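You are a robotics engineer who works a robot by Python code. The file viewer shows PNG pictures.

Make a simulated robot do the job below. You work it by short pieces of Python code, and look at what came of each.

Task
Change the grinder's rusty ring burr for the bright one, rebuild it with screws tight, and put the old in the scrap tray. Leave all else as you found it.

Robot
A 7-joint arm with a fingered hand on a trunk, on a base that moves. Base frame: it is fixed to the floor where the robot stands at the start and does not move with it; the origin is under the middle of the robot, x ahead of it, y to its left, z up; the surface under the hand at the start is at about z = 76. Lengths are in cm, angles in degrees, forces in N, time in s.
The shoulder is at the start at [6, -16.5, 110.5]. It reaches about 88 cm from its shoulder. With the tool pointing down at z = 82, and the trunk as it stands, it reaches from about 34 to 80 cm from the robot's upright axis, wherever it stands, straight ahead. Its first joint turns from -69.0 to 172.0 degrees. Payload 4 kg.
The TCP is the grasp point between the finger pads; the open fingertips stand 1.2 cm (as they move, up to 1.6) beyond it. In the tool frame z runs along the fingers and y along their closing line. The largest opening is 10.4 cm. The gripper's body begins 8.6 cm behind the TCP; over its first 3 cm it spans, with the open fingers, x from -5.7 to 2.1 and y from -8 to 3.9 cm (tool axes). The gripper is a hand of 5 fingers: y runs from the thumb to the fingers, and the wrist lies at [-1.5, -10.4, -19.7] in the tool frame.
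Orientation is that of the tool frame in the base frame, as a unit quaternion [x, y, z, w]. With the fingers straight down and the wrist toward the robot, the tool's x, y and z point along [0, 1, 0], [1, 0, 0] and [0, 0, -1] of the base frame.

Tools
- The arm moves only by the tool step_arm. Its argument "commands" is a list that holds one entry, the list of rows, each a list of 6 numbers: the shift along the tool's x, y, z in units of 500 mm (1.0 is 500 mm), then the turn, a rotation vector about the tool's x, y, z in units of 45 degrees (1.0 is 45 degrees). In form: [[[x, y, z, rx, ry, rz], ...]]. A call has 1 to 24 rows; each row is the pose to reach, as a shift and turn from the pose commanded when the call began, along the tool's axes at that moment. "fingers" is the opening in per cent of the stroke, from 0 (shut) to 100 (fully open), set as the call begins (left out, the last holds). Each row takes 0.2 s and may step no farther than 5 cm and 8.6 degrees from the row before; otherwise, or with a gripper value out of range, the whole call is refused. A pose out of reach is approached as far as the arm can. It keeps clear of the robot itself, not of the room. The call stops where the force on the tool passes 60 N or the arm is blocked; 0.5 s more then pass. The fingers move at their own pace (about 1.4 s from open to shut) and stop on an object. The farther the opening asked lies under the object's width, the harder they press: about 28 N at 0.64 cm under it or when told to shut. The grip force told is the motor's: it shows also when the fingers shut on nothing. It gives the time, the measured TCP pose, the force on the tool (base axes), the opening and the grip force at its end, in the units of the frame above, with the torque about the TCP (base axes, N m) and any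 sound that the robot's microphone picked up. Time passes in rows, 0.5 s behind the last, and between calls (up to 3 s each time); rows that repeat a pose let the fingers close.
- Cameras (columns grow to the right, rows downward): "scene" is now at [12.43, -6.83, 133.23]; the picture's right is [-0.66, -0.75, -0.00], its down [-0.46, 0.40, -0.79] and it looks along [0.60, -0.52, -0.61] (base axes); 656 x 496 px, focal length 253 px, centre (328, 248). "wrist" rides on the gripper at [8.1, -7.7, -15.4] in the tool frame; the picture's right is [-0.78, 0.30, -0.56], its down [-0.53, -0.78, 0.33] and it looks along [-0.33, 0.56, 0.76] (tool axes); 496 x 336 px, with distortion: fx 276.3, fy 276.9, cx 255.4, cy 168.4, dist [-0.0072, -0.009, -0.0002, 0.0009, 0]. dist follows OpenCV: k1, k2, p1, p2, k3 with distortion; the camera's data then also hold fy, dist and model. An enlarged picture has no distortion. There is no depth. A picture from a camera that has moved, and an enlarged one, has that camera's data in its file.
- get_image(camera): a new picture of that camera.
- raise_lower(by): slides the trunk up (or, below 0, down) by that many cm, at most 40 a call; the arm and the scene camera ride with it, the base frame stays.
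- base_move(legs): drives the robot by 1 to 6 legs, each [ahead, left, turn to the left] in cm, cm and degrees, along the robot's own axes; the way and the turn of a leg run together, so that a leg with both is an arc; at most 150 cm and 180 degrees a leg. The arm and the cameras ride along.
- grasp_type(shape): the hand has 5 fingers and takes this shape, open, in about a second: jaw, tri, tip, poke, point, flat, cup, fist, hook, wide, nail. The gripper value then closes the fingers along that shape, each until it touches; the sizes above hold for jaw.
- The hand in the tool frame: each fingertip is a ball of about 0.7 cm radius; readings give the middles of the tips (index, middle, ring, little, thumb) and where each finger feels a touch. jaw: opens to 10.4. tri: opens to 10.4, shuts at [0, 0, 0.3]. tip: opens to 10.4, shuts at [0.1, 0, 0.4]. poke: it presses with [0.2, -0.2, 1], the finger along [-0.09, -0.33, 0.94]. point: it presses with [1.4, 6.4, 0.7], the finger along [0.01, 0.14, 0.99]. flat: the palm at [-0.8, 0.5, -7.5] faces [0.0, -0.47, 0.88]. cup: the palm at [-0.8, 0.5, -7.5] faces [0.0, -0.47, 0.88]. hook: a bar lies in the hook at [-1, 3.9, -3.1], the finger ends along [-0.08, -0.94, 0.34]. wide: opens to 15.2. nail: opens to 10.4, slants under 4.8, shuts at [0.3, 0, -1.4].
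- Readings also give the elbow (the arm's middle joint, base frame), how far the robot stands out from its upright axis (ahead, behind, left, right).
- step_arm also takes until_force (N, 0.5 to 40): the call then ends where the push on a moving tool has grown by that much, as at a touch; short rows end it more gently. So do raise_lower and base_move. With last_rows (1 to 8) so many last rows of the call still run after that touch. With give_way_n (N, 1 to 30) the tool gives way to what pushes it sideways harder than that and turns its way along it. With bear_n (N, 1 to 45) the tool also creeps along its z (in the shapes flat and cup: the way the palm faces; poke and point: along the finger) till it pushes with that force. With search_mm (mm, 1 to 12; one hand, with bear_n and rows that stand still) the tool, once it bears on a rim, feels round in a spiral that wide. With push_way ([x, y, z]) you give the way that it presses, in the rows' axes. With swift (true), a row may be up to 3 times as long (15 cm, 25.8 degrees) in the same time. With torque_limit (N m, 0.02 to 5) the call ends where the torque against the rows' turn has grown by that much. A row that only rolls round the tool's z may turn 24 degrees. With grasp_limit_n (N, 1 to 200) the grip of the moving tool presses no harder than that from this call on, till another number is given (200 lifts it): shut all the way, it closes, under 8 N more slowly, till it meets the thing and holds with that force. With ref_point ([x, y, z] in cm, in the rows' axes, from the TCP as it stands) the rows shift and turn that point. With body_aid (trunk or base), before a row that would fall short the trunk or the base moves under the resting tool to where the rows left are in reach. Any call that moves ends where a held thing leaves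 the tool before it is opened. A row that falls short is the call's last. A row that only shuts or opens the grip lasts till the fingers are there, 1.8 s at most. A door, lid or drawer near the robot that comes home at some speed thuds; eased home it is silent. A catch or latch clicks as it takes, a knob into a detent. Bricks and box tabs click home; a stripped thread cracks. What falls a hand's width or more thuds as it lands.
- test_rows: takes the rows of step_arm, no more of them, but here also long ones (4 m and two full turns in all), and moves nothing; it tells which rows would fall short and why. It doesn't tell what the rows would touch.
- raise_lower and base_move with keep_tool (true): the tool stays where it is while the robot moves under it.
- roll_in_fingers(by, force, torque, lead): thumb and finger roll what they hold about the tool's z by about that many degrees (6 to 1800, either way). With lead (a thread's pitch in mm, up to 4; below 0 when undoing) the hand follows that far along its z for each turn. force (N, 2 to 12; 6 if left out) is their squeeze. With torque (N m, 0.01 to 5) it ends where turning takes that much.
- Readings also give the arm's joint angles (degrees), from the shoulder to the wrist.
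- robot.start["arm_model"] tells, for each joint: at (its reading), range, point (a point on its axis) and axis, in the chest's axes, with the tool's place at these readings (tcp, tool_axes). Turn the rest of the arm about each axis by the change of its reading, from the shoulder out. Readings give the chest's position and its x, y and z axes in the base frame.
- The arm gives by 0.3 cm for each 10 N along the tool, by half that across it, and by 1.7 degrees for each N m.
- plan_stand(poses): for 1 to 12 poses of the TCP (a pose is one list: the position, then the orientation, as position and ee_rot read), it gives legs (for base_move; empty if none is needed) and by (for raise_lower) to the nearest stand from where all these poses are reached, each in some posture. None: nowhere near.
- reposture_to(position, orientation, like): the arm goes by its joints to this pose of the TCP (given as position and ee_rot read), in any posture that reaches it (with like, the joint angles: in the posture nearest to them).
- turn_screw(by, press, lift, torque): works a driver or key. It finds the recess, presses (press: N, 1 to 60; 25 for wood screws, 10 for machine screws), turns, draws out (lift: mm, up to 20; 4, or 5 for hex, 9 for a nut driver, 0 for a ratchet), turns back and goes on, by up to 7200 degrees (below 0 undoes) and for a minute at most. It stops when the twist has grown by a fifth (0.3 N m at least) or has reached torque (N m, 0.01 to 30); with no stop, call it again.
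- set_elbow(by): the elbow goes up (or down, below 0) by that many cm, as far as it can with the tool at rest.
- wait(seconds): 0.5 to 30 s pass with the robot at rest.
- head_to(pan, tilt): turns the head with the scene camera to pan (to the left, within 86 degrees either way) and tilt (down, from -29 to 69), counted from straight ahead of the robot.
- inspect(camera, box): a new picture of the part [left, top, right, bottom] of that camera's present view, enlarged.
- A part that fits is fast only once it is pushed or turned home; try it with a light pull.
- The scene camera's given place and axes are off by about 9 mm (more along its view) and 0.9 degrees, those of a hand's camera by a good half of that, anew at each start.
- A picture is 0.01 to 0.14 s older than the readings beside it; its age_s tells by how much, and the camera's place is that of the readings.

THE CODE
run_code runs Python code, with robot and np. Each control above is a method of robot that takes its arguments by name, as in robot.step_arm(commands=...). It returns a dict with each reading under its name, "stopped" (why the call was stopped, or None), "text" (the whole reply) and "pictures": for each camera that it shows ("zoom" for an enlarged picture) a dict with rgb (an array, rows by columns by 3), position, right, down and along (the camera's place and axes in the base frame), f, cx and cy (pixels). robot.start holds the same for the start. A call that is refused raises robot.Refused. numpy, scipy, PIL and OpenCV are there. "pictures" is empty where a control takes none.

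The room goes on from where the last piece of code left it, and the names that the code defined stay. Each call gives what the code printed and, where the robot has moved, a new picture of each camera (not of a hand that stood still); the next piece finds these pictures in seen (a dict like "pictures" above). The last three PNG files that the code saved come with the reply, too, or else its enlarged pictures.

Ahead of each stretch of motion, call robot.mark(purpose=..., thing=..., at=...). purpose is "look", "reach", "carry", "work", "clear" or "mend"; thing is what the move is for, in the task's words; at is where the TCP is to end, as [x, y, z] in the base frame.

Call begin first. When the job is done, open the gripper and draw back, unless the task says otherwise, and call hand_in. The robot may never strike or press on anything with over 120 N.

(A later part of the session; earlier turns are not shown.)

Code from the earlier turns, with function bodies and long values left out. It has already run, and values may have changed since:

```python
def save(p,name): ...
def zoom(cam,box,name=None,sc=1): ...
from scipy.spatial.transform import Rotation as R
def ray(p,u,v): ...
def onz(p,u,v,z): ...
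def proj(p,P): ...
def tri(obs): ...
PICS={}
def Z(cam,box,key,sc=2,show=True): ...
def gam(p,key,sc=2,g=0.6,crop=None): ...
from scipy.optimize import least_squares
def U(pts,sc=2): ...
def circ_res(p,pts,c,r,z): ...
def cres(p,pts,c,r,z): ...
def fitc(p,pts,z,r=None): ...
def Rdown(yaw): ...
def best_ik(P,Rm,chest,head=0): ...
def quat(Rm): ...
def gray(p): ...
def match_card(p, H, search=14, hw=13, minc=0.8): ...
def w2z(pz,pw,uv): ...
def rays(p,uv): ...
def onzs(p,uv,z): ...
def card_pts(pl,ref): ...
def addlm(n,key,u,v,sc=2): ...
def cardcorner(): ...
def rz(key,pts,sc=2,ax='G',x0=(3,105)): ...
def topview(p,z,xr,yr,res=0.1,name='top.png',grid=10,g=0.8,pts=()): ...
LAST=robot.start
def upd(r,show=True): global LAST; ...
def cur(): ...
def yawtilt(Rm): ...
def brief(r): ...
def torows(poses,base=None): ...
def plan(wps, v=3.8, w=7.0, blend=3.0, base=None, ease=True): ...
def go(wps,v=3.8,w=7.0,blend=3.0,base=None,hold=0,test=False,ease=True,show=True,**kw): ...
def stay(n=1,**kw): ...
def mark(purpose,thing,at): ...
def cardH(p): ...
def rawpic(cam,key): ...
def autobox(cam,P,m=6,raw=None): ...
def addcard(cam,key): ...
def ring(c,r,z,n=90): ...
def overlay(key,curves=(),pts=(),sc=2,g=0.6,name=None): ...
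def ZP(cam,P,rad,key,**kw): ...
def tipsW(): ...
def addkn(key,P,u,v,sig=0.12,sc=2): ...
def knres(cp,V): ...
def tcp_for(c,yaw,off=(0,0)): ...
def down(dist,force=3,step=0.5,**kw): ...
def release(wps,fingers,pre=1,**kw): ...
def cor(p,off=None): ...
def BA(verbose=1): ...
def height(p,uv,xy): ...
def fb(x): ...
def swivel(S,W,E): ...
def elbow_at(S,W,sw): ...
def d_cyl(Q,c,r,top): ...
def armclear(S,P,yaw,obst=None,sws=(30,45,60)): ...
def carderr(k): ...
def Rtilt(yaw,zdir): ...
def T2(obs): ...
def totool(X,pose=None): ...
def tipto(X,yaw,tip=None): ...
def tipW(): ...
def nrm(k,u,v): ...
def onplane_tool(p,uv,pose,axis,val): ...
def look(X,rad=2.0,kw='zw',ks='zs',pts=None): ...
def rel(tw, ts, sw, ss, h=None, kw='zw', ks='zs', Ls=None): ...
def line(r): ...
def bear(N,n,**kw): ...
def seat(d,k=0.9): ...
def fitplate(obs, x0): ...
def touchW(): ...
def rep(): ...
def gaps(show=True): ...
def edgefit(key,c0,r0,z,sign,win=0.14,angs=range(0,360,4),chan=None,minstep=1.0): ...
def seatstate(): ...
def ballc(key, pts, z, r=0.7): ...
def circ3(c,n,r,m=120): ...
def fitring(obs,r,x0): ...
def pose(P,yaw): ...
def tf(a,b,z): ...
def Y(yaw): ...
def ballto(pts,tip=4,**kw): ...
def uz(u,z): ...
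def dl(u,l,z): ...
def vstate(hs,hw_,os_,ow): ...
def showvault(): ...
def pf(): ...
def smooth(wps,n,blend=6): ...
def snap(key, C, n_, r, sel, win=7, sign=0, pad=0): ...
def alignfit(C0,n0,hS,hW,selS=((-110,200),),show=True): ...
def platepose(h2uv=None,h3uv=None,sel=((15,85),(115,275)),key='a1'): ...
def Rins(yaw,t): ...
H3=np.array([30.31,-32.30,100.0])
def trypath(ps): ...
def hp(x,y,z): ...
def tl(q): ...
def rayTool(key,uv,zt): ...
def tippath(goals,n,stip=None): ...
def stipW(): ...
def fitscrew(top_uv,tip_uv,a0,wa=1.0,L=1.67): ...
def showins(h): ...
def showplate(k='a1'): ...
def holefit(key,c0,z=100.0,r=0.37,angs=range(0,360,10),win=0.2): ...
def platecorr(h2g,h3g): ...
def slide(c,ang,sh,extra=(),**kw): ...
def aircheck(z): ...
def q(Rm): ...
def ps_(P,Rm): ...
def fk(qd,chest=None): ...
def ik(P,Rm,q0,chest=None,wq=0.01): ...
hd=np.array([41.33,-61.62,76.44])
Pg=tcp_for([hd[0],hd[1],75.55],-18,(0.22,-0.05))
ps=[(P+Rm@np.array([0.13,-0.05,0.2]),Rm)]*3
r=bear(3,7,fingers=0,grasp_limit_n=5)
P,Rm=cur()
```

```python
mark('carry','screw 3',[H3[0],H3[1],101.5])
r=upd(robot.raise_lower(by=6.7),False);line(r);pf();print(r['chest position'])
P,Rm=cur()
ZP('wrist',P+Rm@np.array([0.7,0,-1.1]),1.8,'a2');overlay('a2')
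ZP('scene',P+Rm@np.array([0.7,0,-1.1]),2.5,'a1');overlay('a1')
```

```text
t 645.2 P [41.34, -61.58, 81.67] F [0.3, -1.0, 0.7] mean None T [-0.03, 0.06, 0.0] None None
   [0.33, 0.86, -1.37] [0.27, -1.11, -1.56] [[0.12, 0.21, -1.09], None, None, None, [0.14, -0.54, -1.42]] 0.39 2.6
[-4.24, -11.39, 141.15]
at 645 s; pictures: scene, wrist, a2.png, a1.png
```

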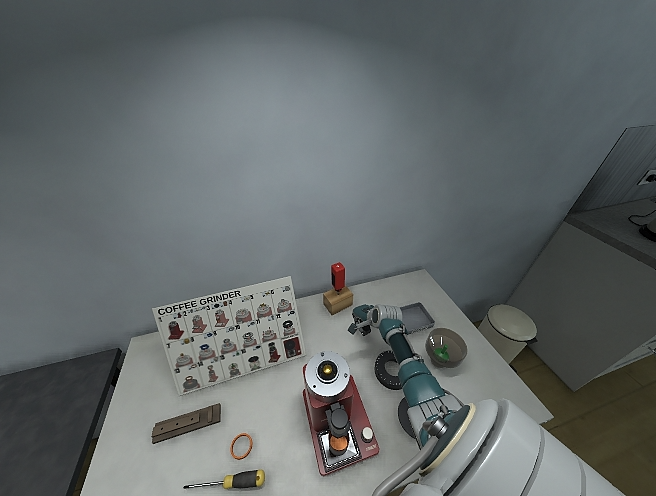

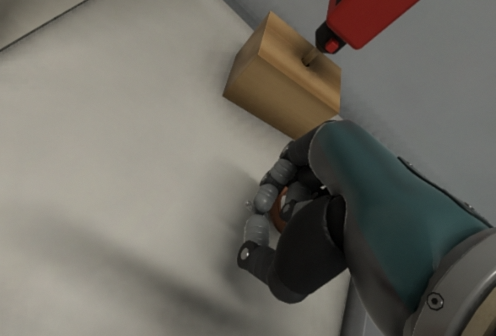

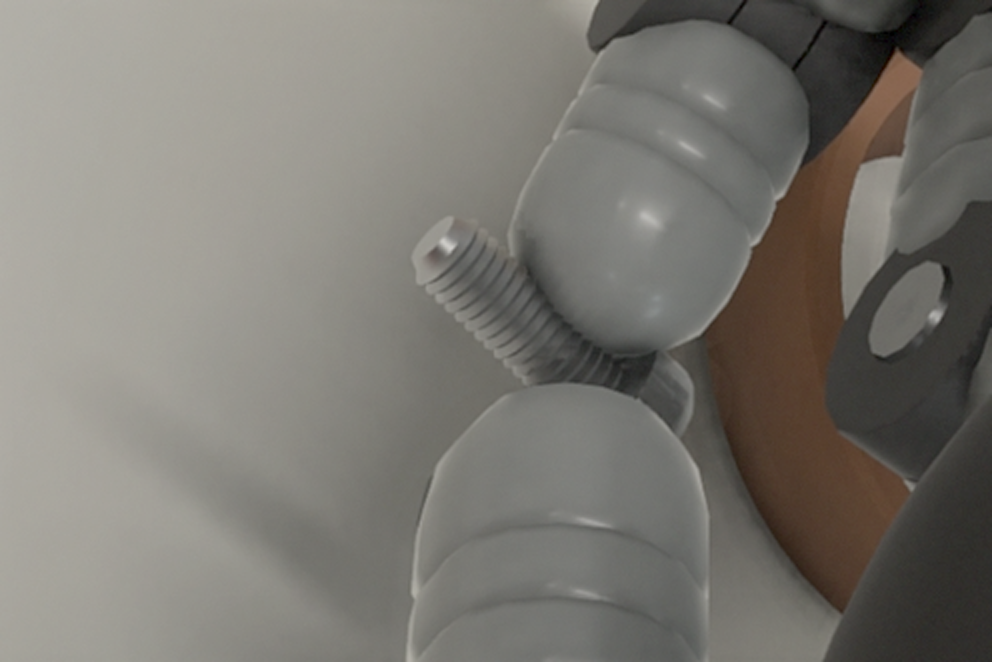

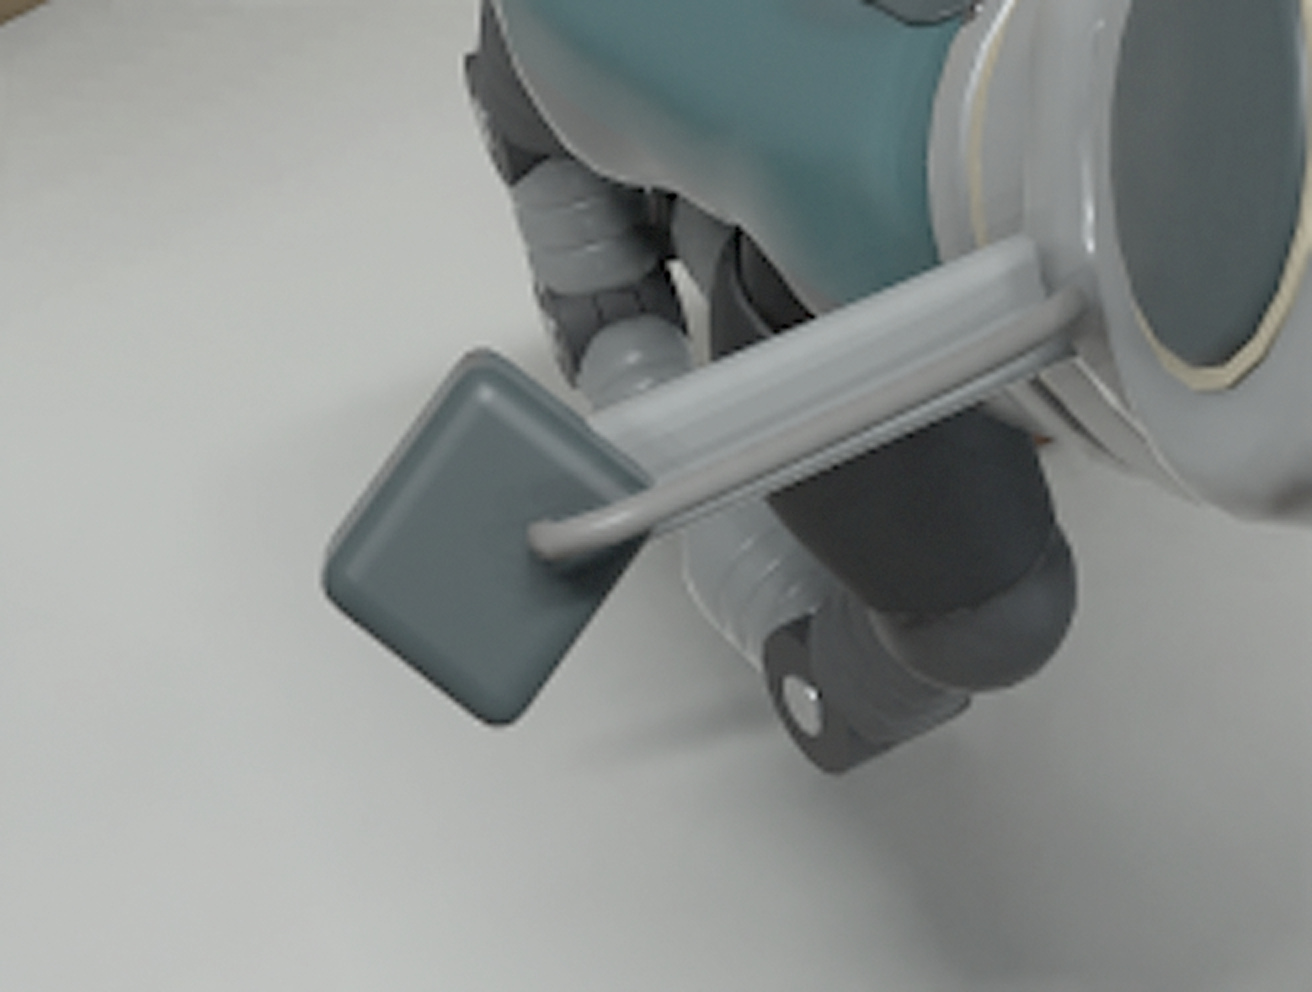

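```python
P,Rm=cur();print(P,LAST['clock'],LAST['gripper_width'])
ZP('wrist',P+Rm@np.array([0.7,0,-1.1]),1.8,'a2')
pc=cor(PICS['a2'])
def f(x):
    a=x[3:6]/np.linalg.norm(x[3:6]);tip=x[:3]
    uv=(proj(pc,np.array([P+Rm@tip,P+Rm@(tip-1.3*a),P+Rm@(tip-0.6*a)]))+0.5)*2-0.5
    v=(tip-(pc['position']-P)@Rm);v/=np.linalg.norm(v)
    hd_=tip-1.45*a
    return np.r_[(uv[0]-[440,245])/5,(uv[1]-[618,397])/15,(-a@v-0.52)/0.08,(np.linalg.norm(x[3:6])-1)*10,(hd_[2]+1.1)/0.15,(hd_[1]+0.2)/0.15]
s=least_squares(f,[1.5,0,-1.2,1,0,0]);a3=s.x[3:6]/np.linalg.norm(s.x[3:6]);print(s.x[:3].round(2),a3.round(2),s.fun.round(2),'head',(s.x[:3]-1.48*a3).round(2))
STIP=s.x[:3].copy()
def Rfor(yaw,a,t0=90,k=1.0):
    R0_=Rins(yaw,t0);w=R0_@a;ax=np.cross(w,[0,0,-1.]);an=np.arcsin(np.linalg.norm(ax))
    return R.from_rotvec(ax/np.linalg.norm(ax)*an*k).as_matrix()@R0_
for yaw in (10,25,40):
    Rf=Rfor(yaw,a3);print(yaw,Rf.round(2).tolist())
    Pf=np.array([*H3[:2],100.0])-Rf@STIP
    print('  tips',[(Pf+Rf@np.array(t)).round(2).tolist() for t in (LAST['fingertips'][0],LAST['fingertips'][4])],'wrist',(Pf+Rf@[-1.5,-10.4,-19.7]).round(1),'cam',(Pf+Rf@[8.1,-7.7,-15.4]).round(1))
    print('  ',ik(Pf,Rf,np.array([-26,26,-33,121,-74,-67,9.])))
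```

```text
[ 41.34 -61.58  81.67] 645.2 0.39
[ 1.4   0.05 -1.4 ] [ 0.98  0.11 -0.15] [ 0.45  0.38 -1.61 -0.76 -1.03 -0.   -0.56  0.6 ] head [-0.05 -0.11 -1.18]
10 [[-0.08, 0.98, 0.18], [-0.16, 0.16, -0.97], [-0.98, -0.11, 0.15]]
  tips [[31.2, -32.02, 100.97], [29.24, -32.15, 101.22]] wrist [ 17.  -15.7 101.3] cam [ 19.7 -21.   92.2]
   (array([-18.49,  15.06, -36.18, 103.  , -93.84, -82.31,   1.1 ]), np.float64(0.0066842665835829505))
25 [[-0.04, 0.9, 0.43], [-0.18, 0.41, -0.89], [-0.98, -0.11, 0.15]]
  tips [[31.09, -31.8, 100.97], [29.23, -32.43, 101.22]] wrist [ 13.2 -19.7 101.3] cam [ 17.1 -24.2  92.2]
   (array([-22.47,  25.01, -38.71, 107.79, -93.98, -73.29,   6.66]), np.float64(0.006114024040172197))
40 [[0.01, 0.77, 0.64], [-0.18, 0.63, -0.75], [-0.98, -0.11, 0.15]]
  tips [[30.94, -31.61, 100.97], [29.3, -32.7, 101.22]] wrist [ 10.5 -24.6 101.3] cam [ 15.5 -27.9  92.2]
   (array([-24.77,  36.03, -40.96, 110.63, -96.03, -65.35,  15.12]), np.float64(0.006731638849415296))
at 645 s; pictures: 1191_zoom.png
```

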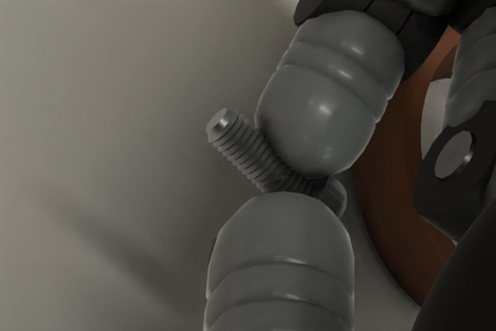

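```python
P,Rm=cur();Rf=Rins(20,93);H3p=np.array([30.27,-32.29,100.0])
Pf=H3p+[0,0,1.6]-Rf@STIP;print(Pf)
wps=[(np.array([40.5,-59,98.]),Rins(-13,8)),(np.array([36,-46,109.]),Rins(0,38)),(np.array([31.5,-35,107.]),Rins(15,78)),(Pf+[0,0,1.2],Rins(19.5,91.5)),(Pf,Rf)]
ps=plan(wps,v=4.0,w=7.0,blend=5);print(len(ps));t=trypath(ps);print(t)
if t.startswith('every') and len(ps)<=24:
    mark('carry','screw 3',Pf)
    r=upd(robot.step_arm(commands=[torows(ps)]),False);line(r);pf();print(r['joint angles'],r['elbow'],r['chest position'])
    print(stipW())
    ZP('wrist',stipW()+[0,0,0.2],2.2,'a2');overlay('a2',pts=[stipW()],curves=[ring(H3p,0.35,100,24)])
    ZP('scene',stipW()+[0,0,0.2],2.2,'a1');overlay('a1',pts=[stipW(),stipW()-1.67*(cur()[1]@a3)],curves=[ring(H3p,0.35,100,24)])
```

```text
[ 30.68 -33.55 103.07]
19
every row is in reach
  t 650.0 P [30.84, -33.47, 103.24] F [-0.3, 0.8, 0.0] mean None T [-0.03, -0.01, 0.02] None None
   [0.37, 0.67, -1.31] [0.27, -1.11, -1.56] [[0.11, 0.14, -1.05], None, None, None, [0.16, -0.53, -1.34]] 0.28 2.6
[-22.6, 21.4, -36.2, 111.1, -92.6, -74.8, 8.8] [-9.57, -38.35, 110.68] [-4.56, -11.13, 141.13]
[ 30.44 -32.21 101.77]
at 650 s; pictures: scene, wrist, a2.png, a1.png
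```

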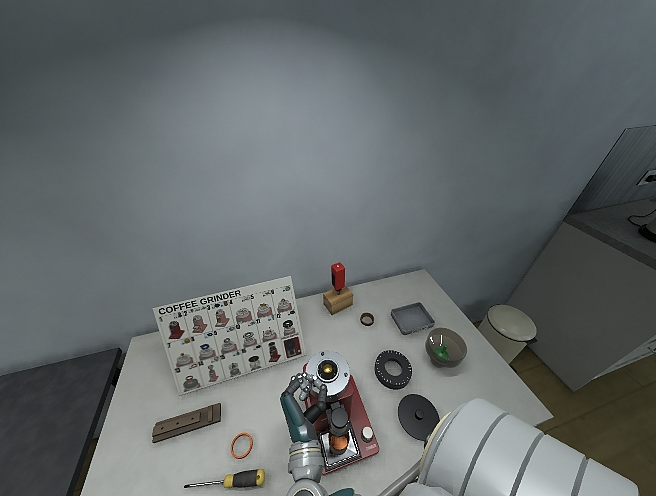

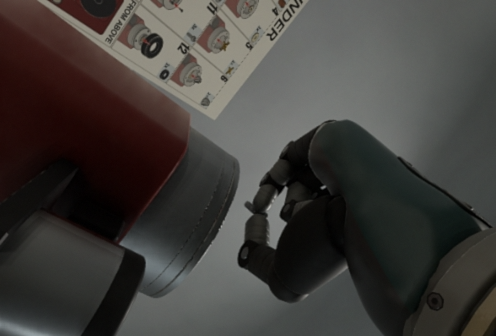

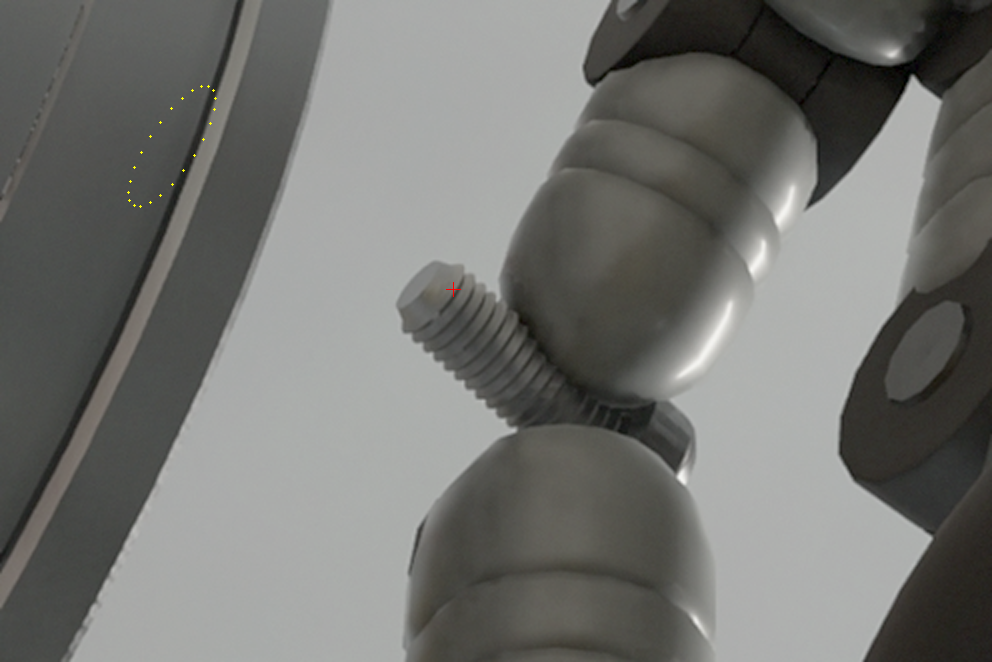

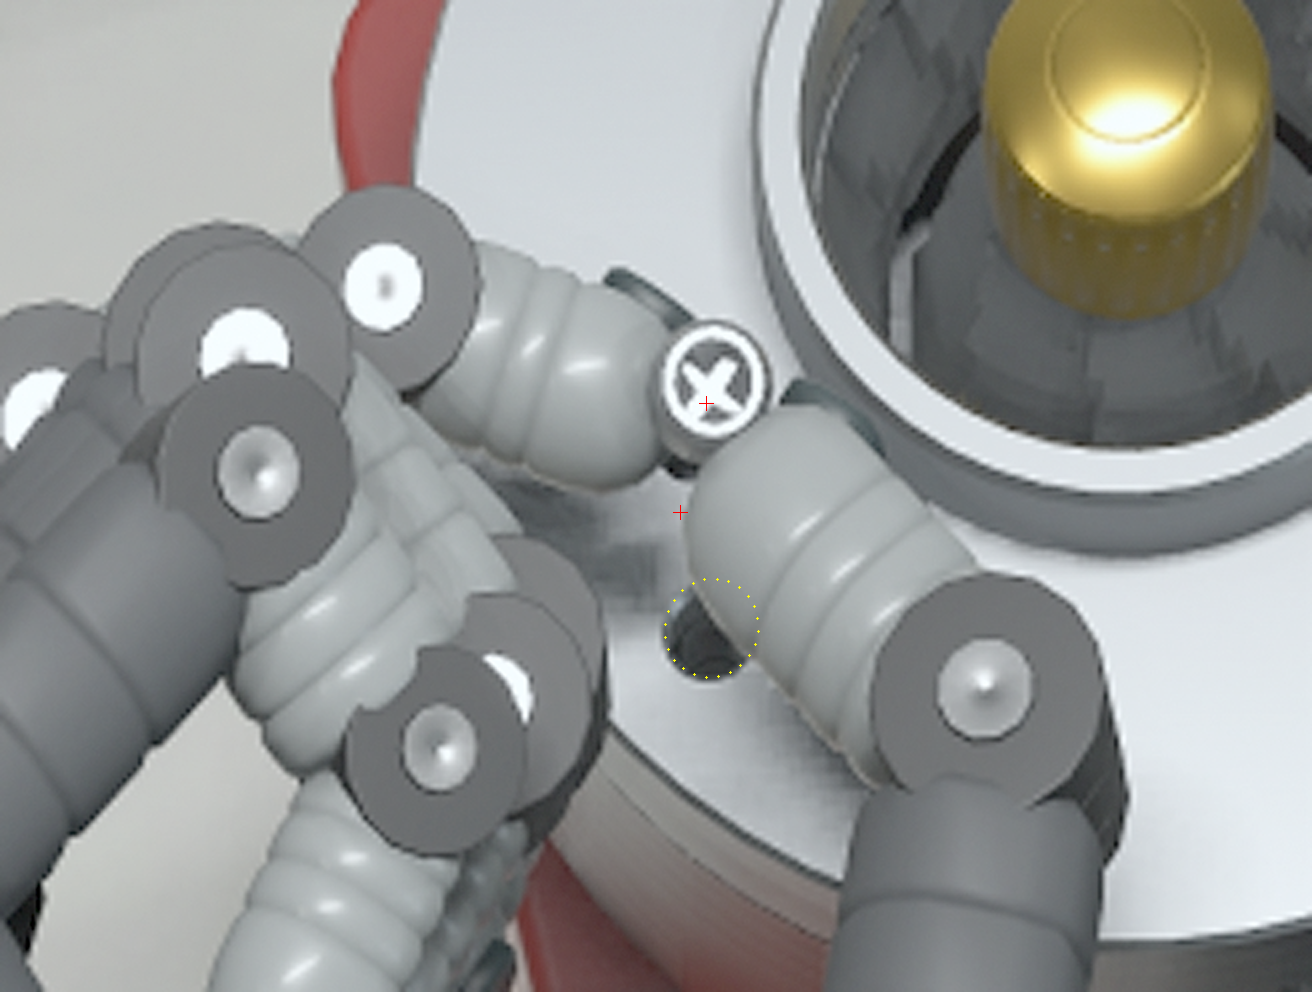

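```python
P,Rm=cur()
def dist(key,uv,Q):
    o,d=rays(cor(PICS[key]),U([uv]));d=d[0]/np.linalg.norm(d[0]);return np.cross(Q-o,d)
def f(x):
    a=np.array([x[3],x[4],1.]);a/=np.linalg.norm(a);t=x[:3]
    return np.r_[dist('a1',(713,381),t+1.67*a),dist('a2',(420,286),t),0.5*dist('a1',(692,445),t+0.05*a),dist('a2',(520,367),t+x[5]*a),0.1*(x[5]-0.65)]
s=least_squares(f,[*stipW(),0,0,0.65]);a=np.array([s.x[3],s.x[4],1.]);a/=np.linalg.norm(a)
print('tip',s.x[:3].round(2),'tool',((s.x[:3]-P)@Rm).round(2),'axis',a.round(2),'tool',(-a@Rm).round(2),np.degrees(np.arccos(a[2])).round(1),s.fun.round(2))
print('tips',tipsW())
print('hole',onzs(cor(PICS['a1']),U([(710,634)]),100.0))
ZP('scene',s.x[:3]+[0,0,0.8],0.9,'b1');overlay('b1',curves=[ring(s.x[:2],0.25,s.x[2],24)])
```

```text
tip [ 30.73 -32.56 101.81] tool [ 1.39  0.2  -0.97] axis [-0.2   0.01  0.98] tool [0.98 0.18 0.02] 11.3 [-0.    0.   -0.    0.   -0.   -0.01  0.   -0.    0.   -0.01  0.    0.01  0.01]
tips [[ 31.03 -32.03 102.81]
 [ 28.72 -28.41 103.69]
 [ 28.2  -27.76 105.57]
 [ 27.87 -27.21 106.56]
 [ 29.27 -32.39 102.89]]
hole [[ 30.24 -32.25 100.  ]]
at 650 s; pictures: b1.png
```

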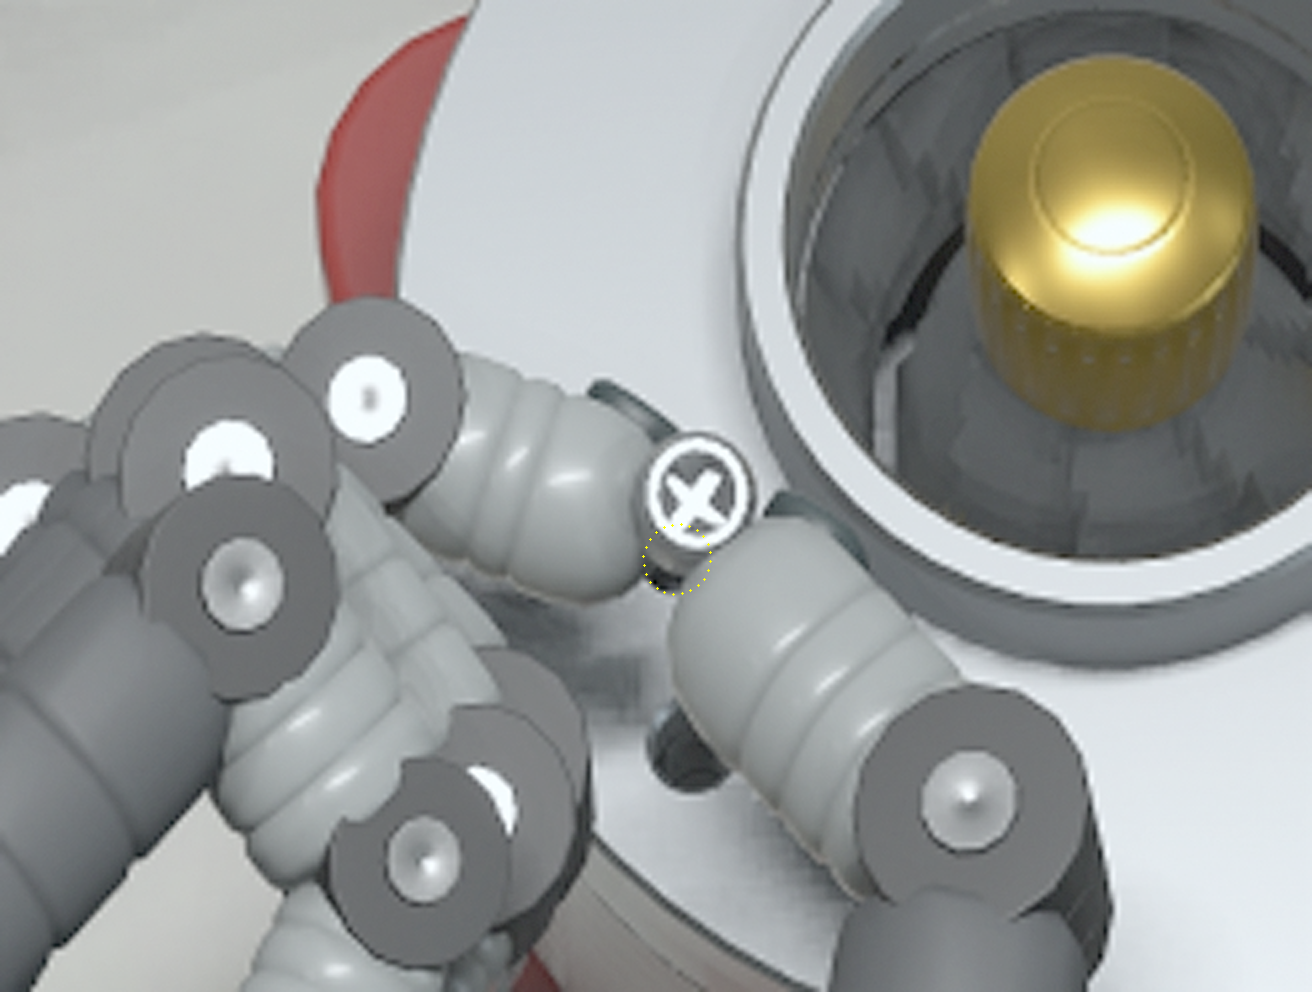

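```python
STIP=((s.x[:3]-P)@Rm);a3=-a@Rm
H3p=np.array([30.25,-32.26,100.0])
ax=np.cross(a,[0,0,1.]);ax/=np.linalg.norm(ax)
Rf=R.from_rotvec(ax*np.radians(8.5)).as_matrix()@Rm
ps=tippath([(H3p+[0,0,1.0],Rf),(H3p+[0,0,0.45],Rf)],6);ps+=[ps[-1]]
r=upd(robot.step_arm(commands=[torows(ps)]),False);line(r);pf();print(stipW(),cur()[1]@a3)
def show3():
    ZP('wrist',stipW()+[0,0,0.4],1.8,'a2');overlay('a2',pts=[stipW()],curves=[ring(H3p,0.35,100,24)])
    ZP('scene',stipW()+[0,0,0.8],1.2,'a1');overlay('a1',pts=[stipW()-1.67*(cur()[1]@a3)],curves=[ring(H3p,0.35,100,24),ring(stipW()[:2],0.25,stipW()[2],24)])
show3()
```

```text
t 651.7 P [30.62, -33.24, 101.76] F [-0.3, 0.5, -0.1] mean None T [0.03, 0.01, 0.0] None None
   [0.37, 0.67, -1.31] [0.27, -1.11, -1.56] [[0.15, 0.19, -1.01], None, None, None, [0.08, -0.45, -1.27]] 0.28 3.2
[ 30.3  -32.33 100.35] [ 0.05 -0.01 -1.  ]
at 652 s; pictures: scene, wrist, a2.png, a1.png
```

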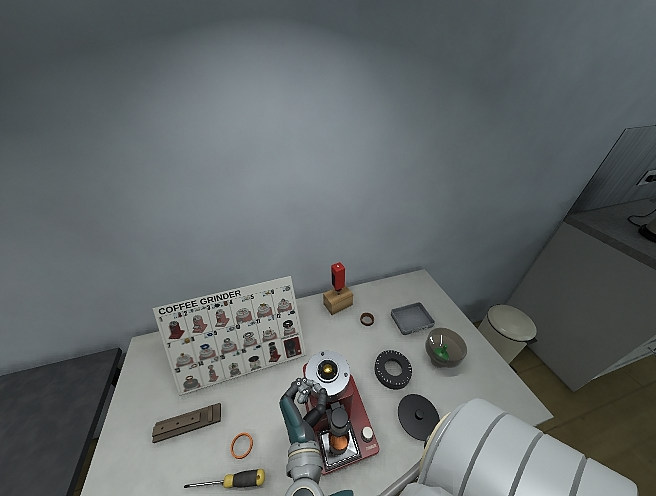

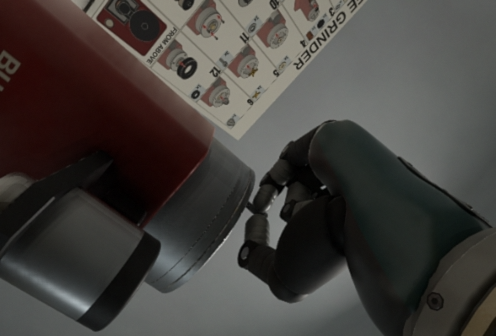

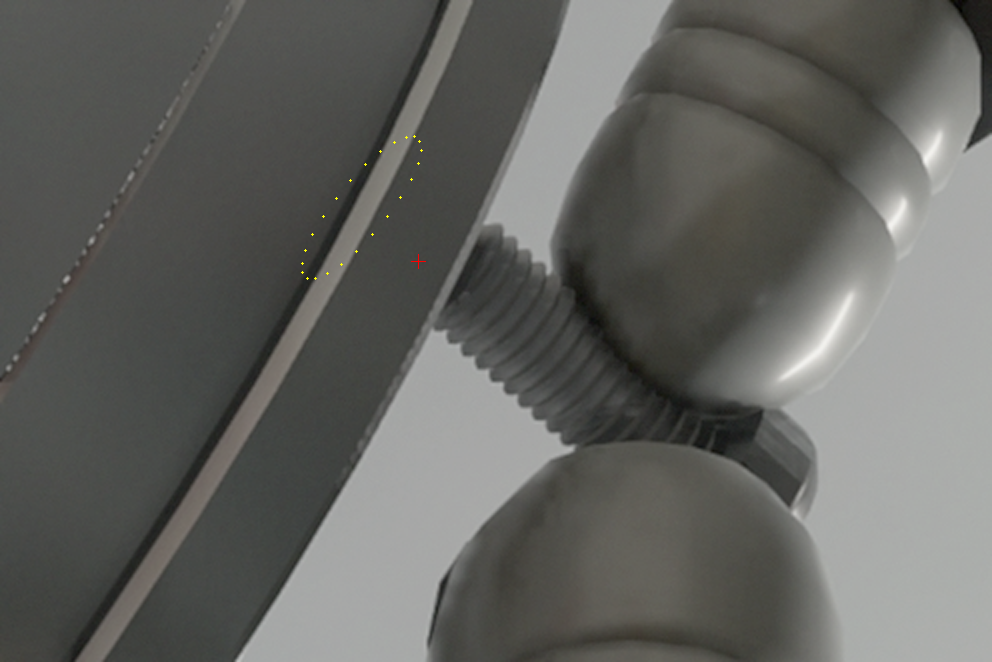

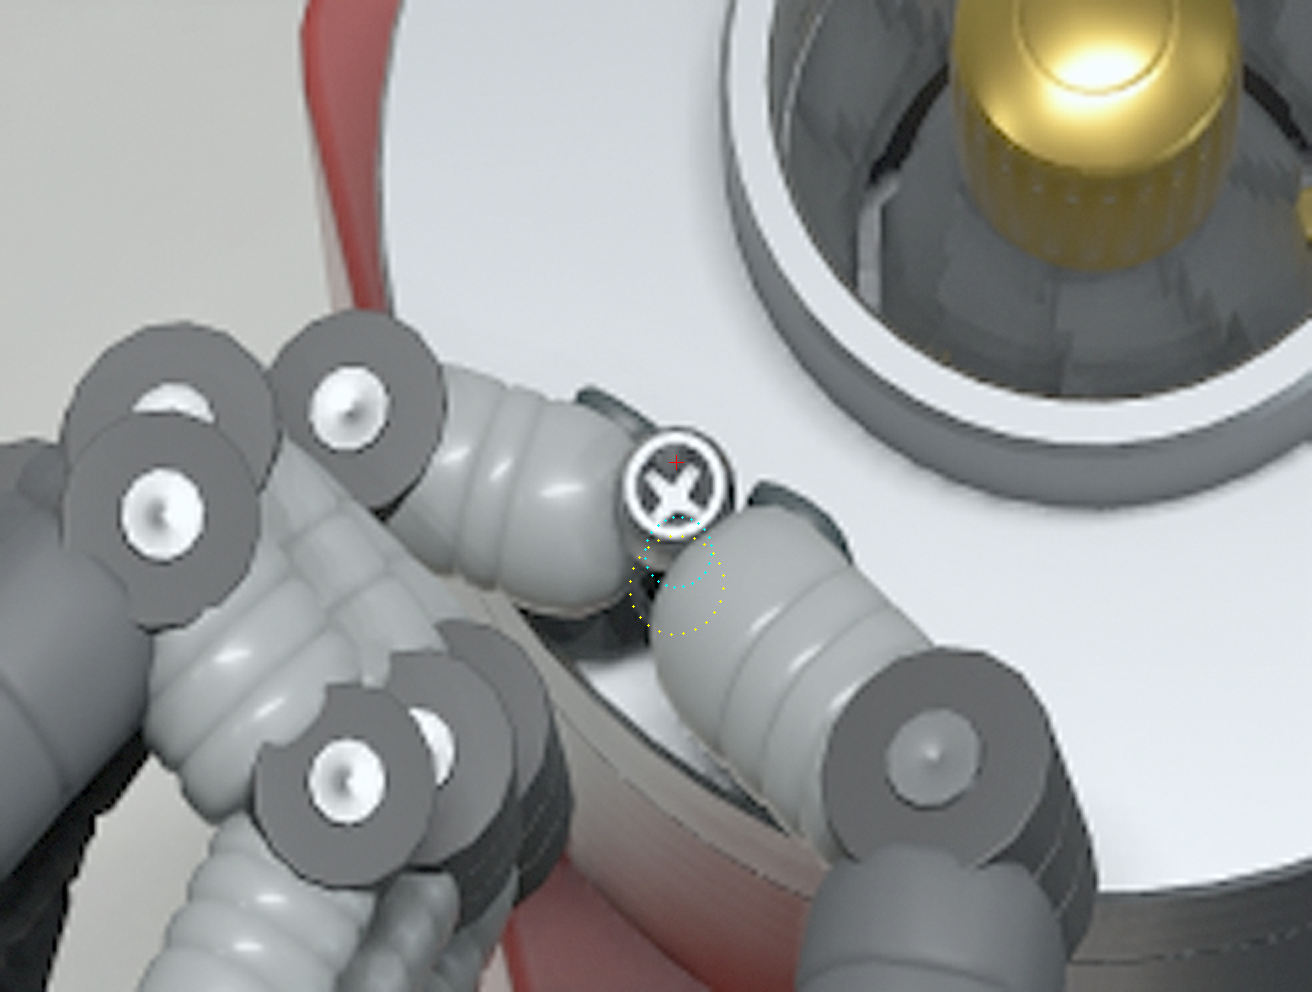

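```python
ZP('wrist',stipW()+[0,0,0.],3.5,'a2');overlay('a2',pts=[stipW()],curves=[ring([30.80,-36.87],5.55,100.0,360),ring([30.80,-36.87],5.55,99.55,360),ring(H3p,0.35,100,24)])
```

```text
at 652 s; pictures: a2.png
```

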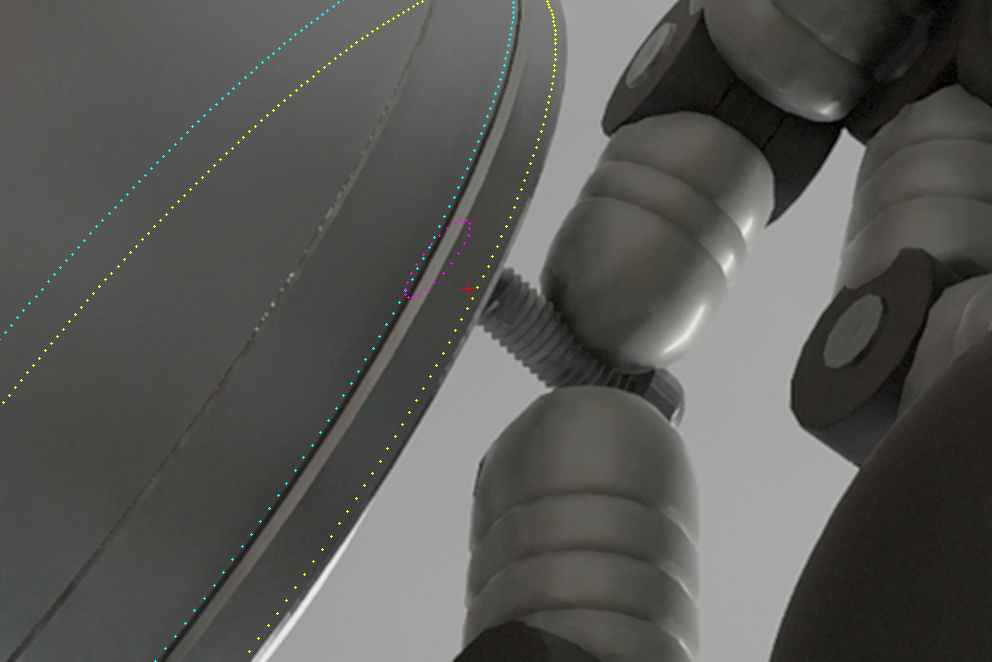

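```python
r=upd(robot.raise_lower(by=-0.5,until_force=2),False);line(r);pf();print(stipW())
show3()
```

```text
t 652.5 P [30.63, -33.22, 101.3] F [0.0, 0.2, -0.3] mean None T [0.0, 0.01, -0.03] None None
   [0.37, 0.67, -1.31] [0.27, -1.11, -1.56] [[0.12, 0.21, -1.0], None, None, None, [0.05, -0.52, -1.35]] 0.28 3.4
[ 30.31 -32.31  99.89]
at 653 s; pictures: scene, wrist, a2.png, a1.png
```

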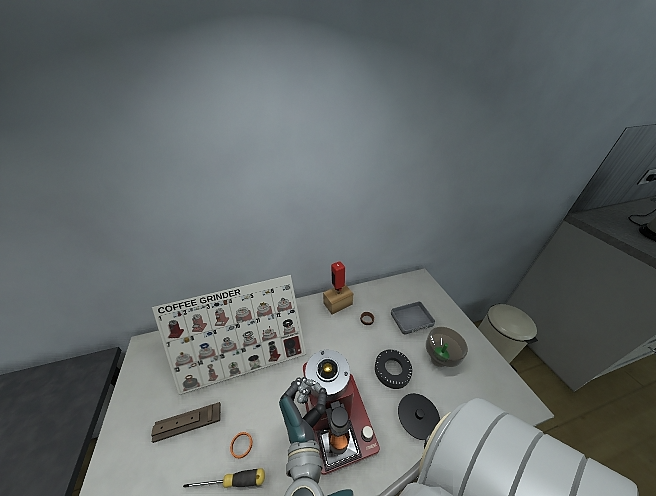

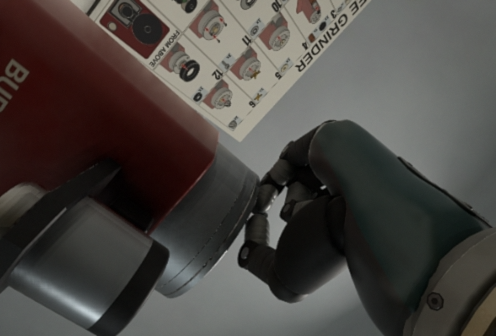

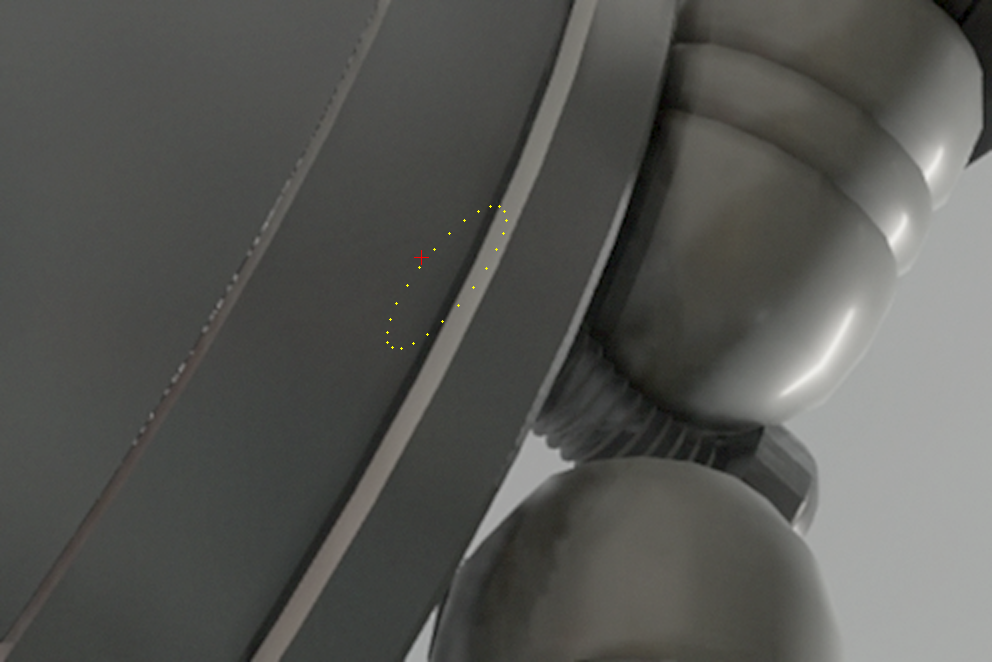

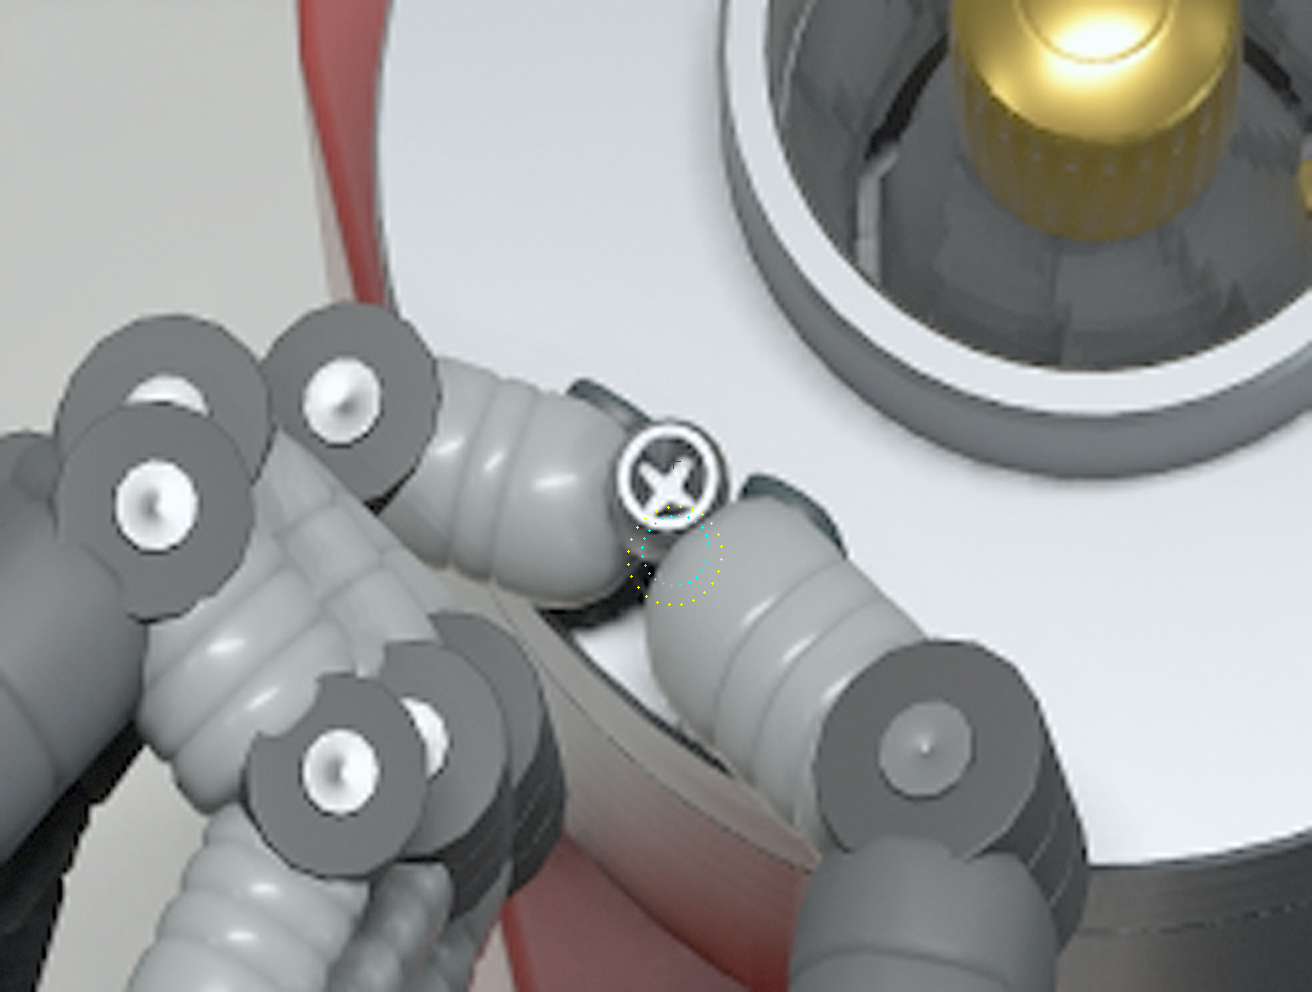

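```python
r=upd(robot.raise_lower(by=-0.2,until_force=1.5),False);line(r);pf();print(stipW())
mark('clear','screw 3',cur()[0])
r=upd(robot.step_arm(commands=[[[0]*6]*2],fingers=13),False);line(r);pf()
show3()
```

```text
t 653.5 P [30.57, -33.09, 101.11] F [0.1, 0.4, 1.2] mean None T [0.0, -0.01, -0.01] None the force on the tool changed by as much as was asked; the commanded pose is now the measured one
   [0.37, 0.67, -1.31] [0.27, -1.11, -1.56] [[0.19, 0.81, -1.04], None, None, None, [0.06, -0.53, -1.29]] 0.28 2.8
[ 30.25 -32.18  99.7 ]
  t 654.9 P [30.52, -33.47, 101.23] F [0.9, 1.1, 0.5] mean [-0.4, 0.18, 0.81] T [0.01, -0.03, 0.02] None None
   [0.35, 1.49, -1.4] [0.22, -1.44, -1.52] [[0.76, 1.89, -1.29], None, None, None, None] 1.43 0.1
at 655 s; pictures: scene, wrist, a2.png, a1.png
```

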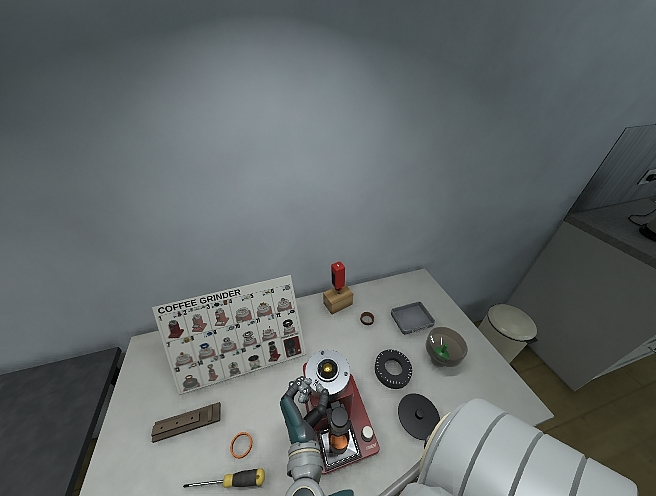

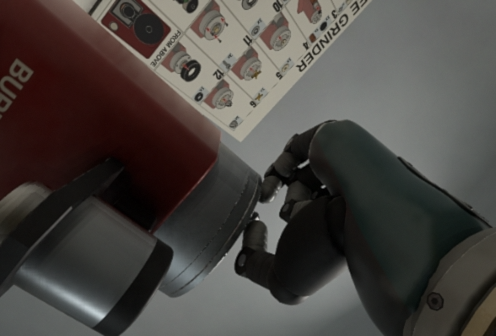

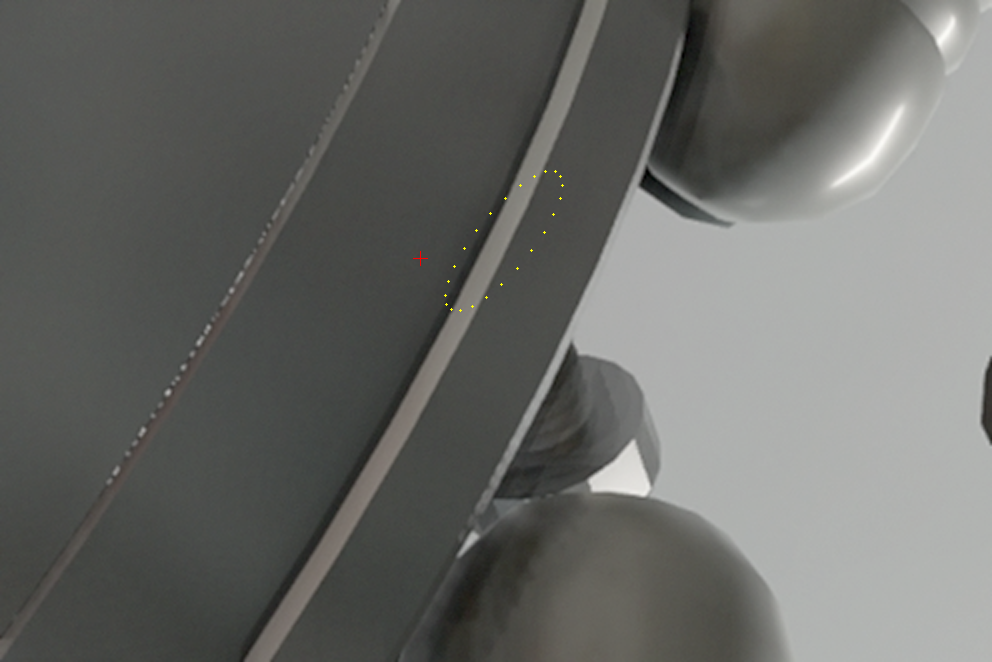

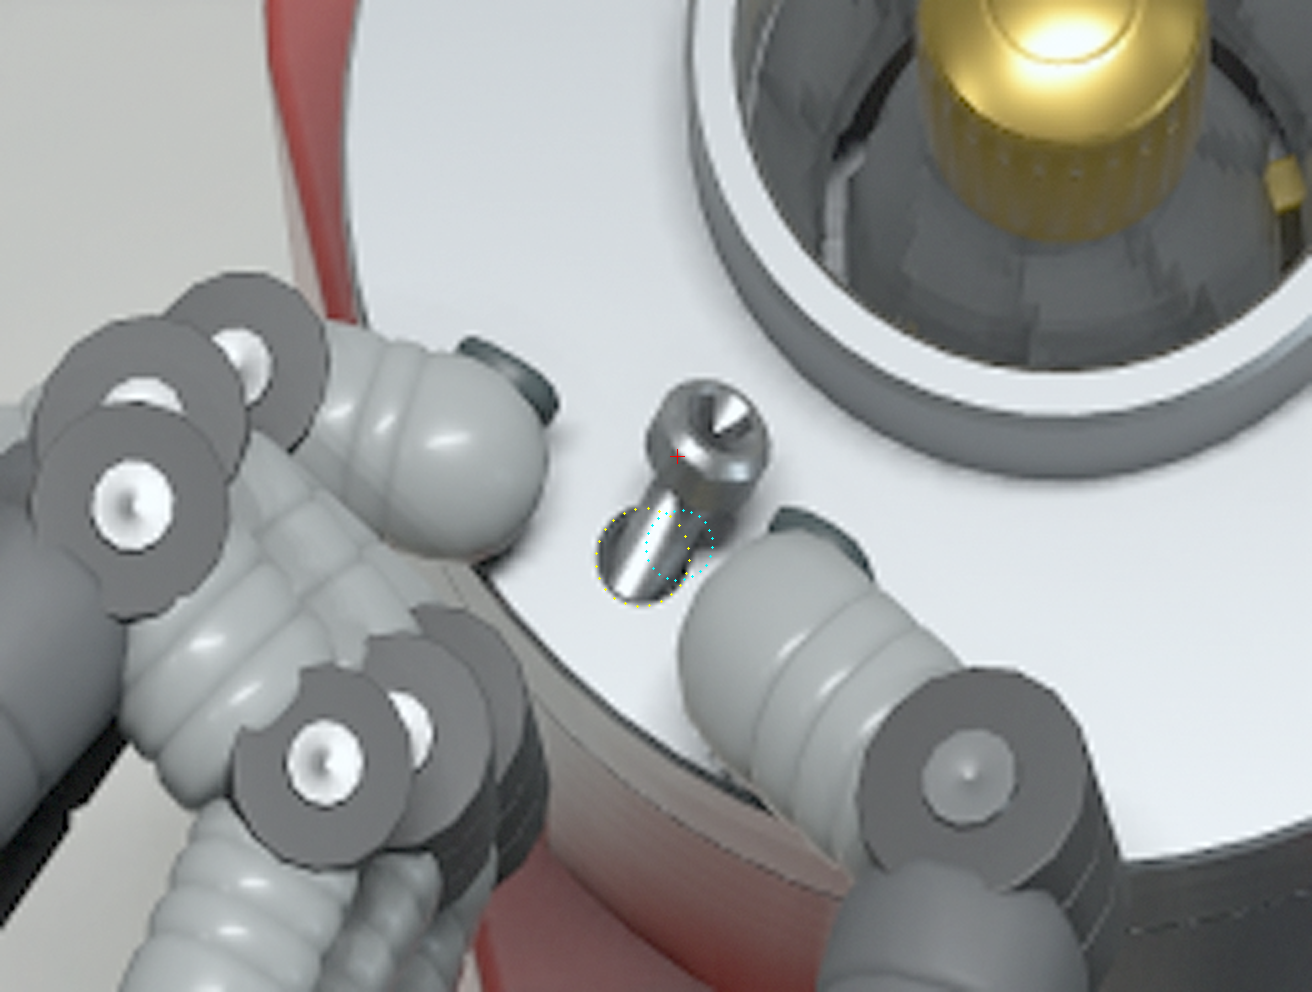

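```python
P,Rm=cur()
def f(x):
    a=np.array([x[3],x[4],1.]);a/=np.linalg.norm(a);t=x[:3]
    mid=t+a*(99.8-t[2])/a[2]
    return np.r_[dist('a1',(716,424),t+1.67*a),dist('a2',(560,428),t+1.3*a),0.5*(mid[:2]-H3p[:2]),0.3*(t[2]-99.55)]
s=least_squares(f,[30.2,-32.2,99.55,0.2,-0.4]);a=np.array([s.x[3],s.x[4],1.]);a/=np.linalg.norm(a)
hd=s.x[:3]+1.48*a
print('tip',s.x[:3].round(2),'axis',a.round(2),np.degrees(np.arccos(a[2])).round(1),np.degrees(np.arctan2(a[1],a[0])).round(0),'head',hd.round(2),'tool',((hd-P)@Rm).round(2),s.fun.round(2))
print(tipsW()[[0,4]],Rm.round(2))
print('index ball',onzs(cor(PICS['a1']),U([(452,455)]),100.7),'thumb ball',onzs(cor(PICS['a1']),U([(782,640)]),101.15))
```

```text
tip [ 30.25 -32.21  99.67] axis [-0.01 -0.47  0.89] 27.7 -92.0 head [ 30.23 -32.9  100.98] tool [ 0.26 -0.04 -0.64] [-0.   -0.    0.   -0.   -0.01 -0.01 -0.   -0.01  0.04]
[[ 31.38 -31.67 100.67]
 [ 28.63 -32.54 101.2 ]] [[-0.13  0.93  0.34]
 [-0.05  0.34 -0.94]
 [-0.99 -0.14  0.01]]
index ball [[ 31.5  -31.47 100.7 ]] thumb ball [[ 28.73 -32.4  101.15]]
at 655 s; pictures: none, as the robot has not moved
```

```python
P,Rm=cur()
goal=P+np.array([0.19,-1.12,0.25])
mark('mend','screw 3',goal)
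ps=[(P+[0.03,-0.1,0.22],Rm),(P+[0.12,-0.65,0.27],Rm),(goal,Rm),(goal,Rm)]
r=upd(robot.step_arm(commands=[torows(ps)],fingers=17),False);line(r);pf();print(tipsW()[[0,4]])
def show3b():
    ZP('wrist',H3p+[0,-0.3,0.8],2.0,'a2');overlay('a2',curves=[ring(H3p,0.35,100,24)])
    ZP('scene',H3p+[0,-0.3,0.8],1.2,'a1');overlay('a1',curves=[ring(H3p,0.35,100,24),ring(H3p,0.38,101.22,24)])
show3b()
```

```text
t 656.0 P [30.89, -34.52, 101.39] F [-0.1, -0.2, 0.2] mean None T [0.0, 0.01, -0.01] None None
   [0.36, 1.66, -1.43] [0.19, -1.74, -1.53] None 1.81 0.0
[[ 31.9  -32.63 100.8 ]
 [ 28.72 -33.68 101.43]]
at 656 s; pictures: scene, wrist, a2.png, a1.png
```

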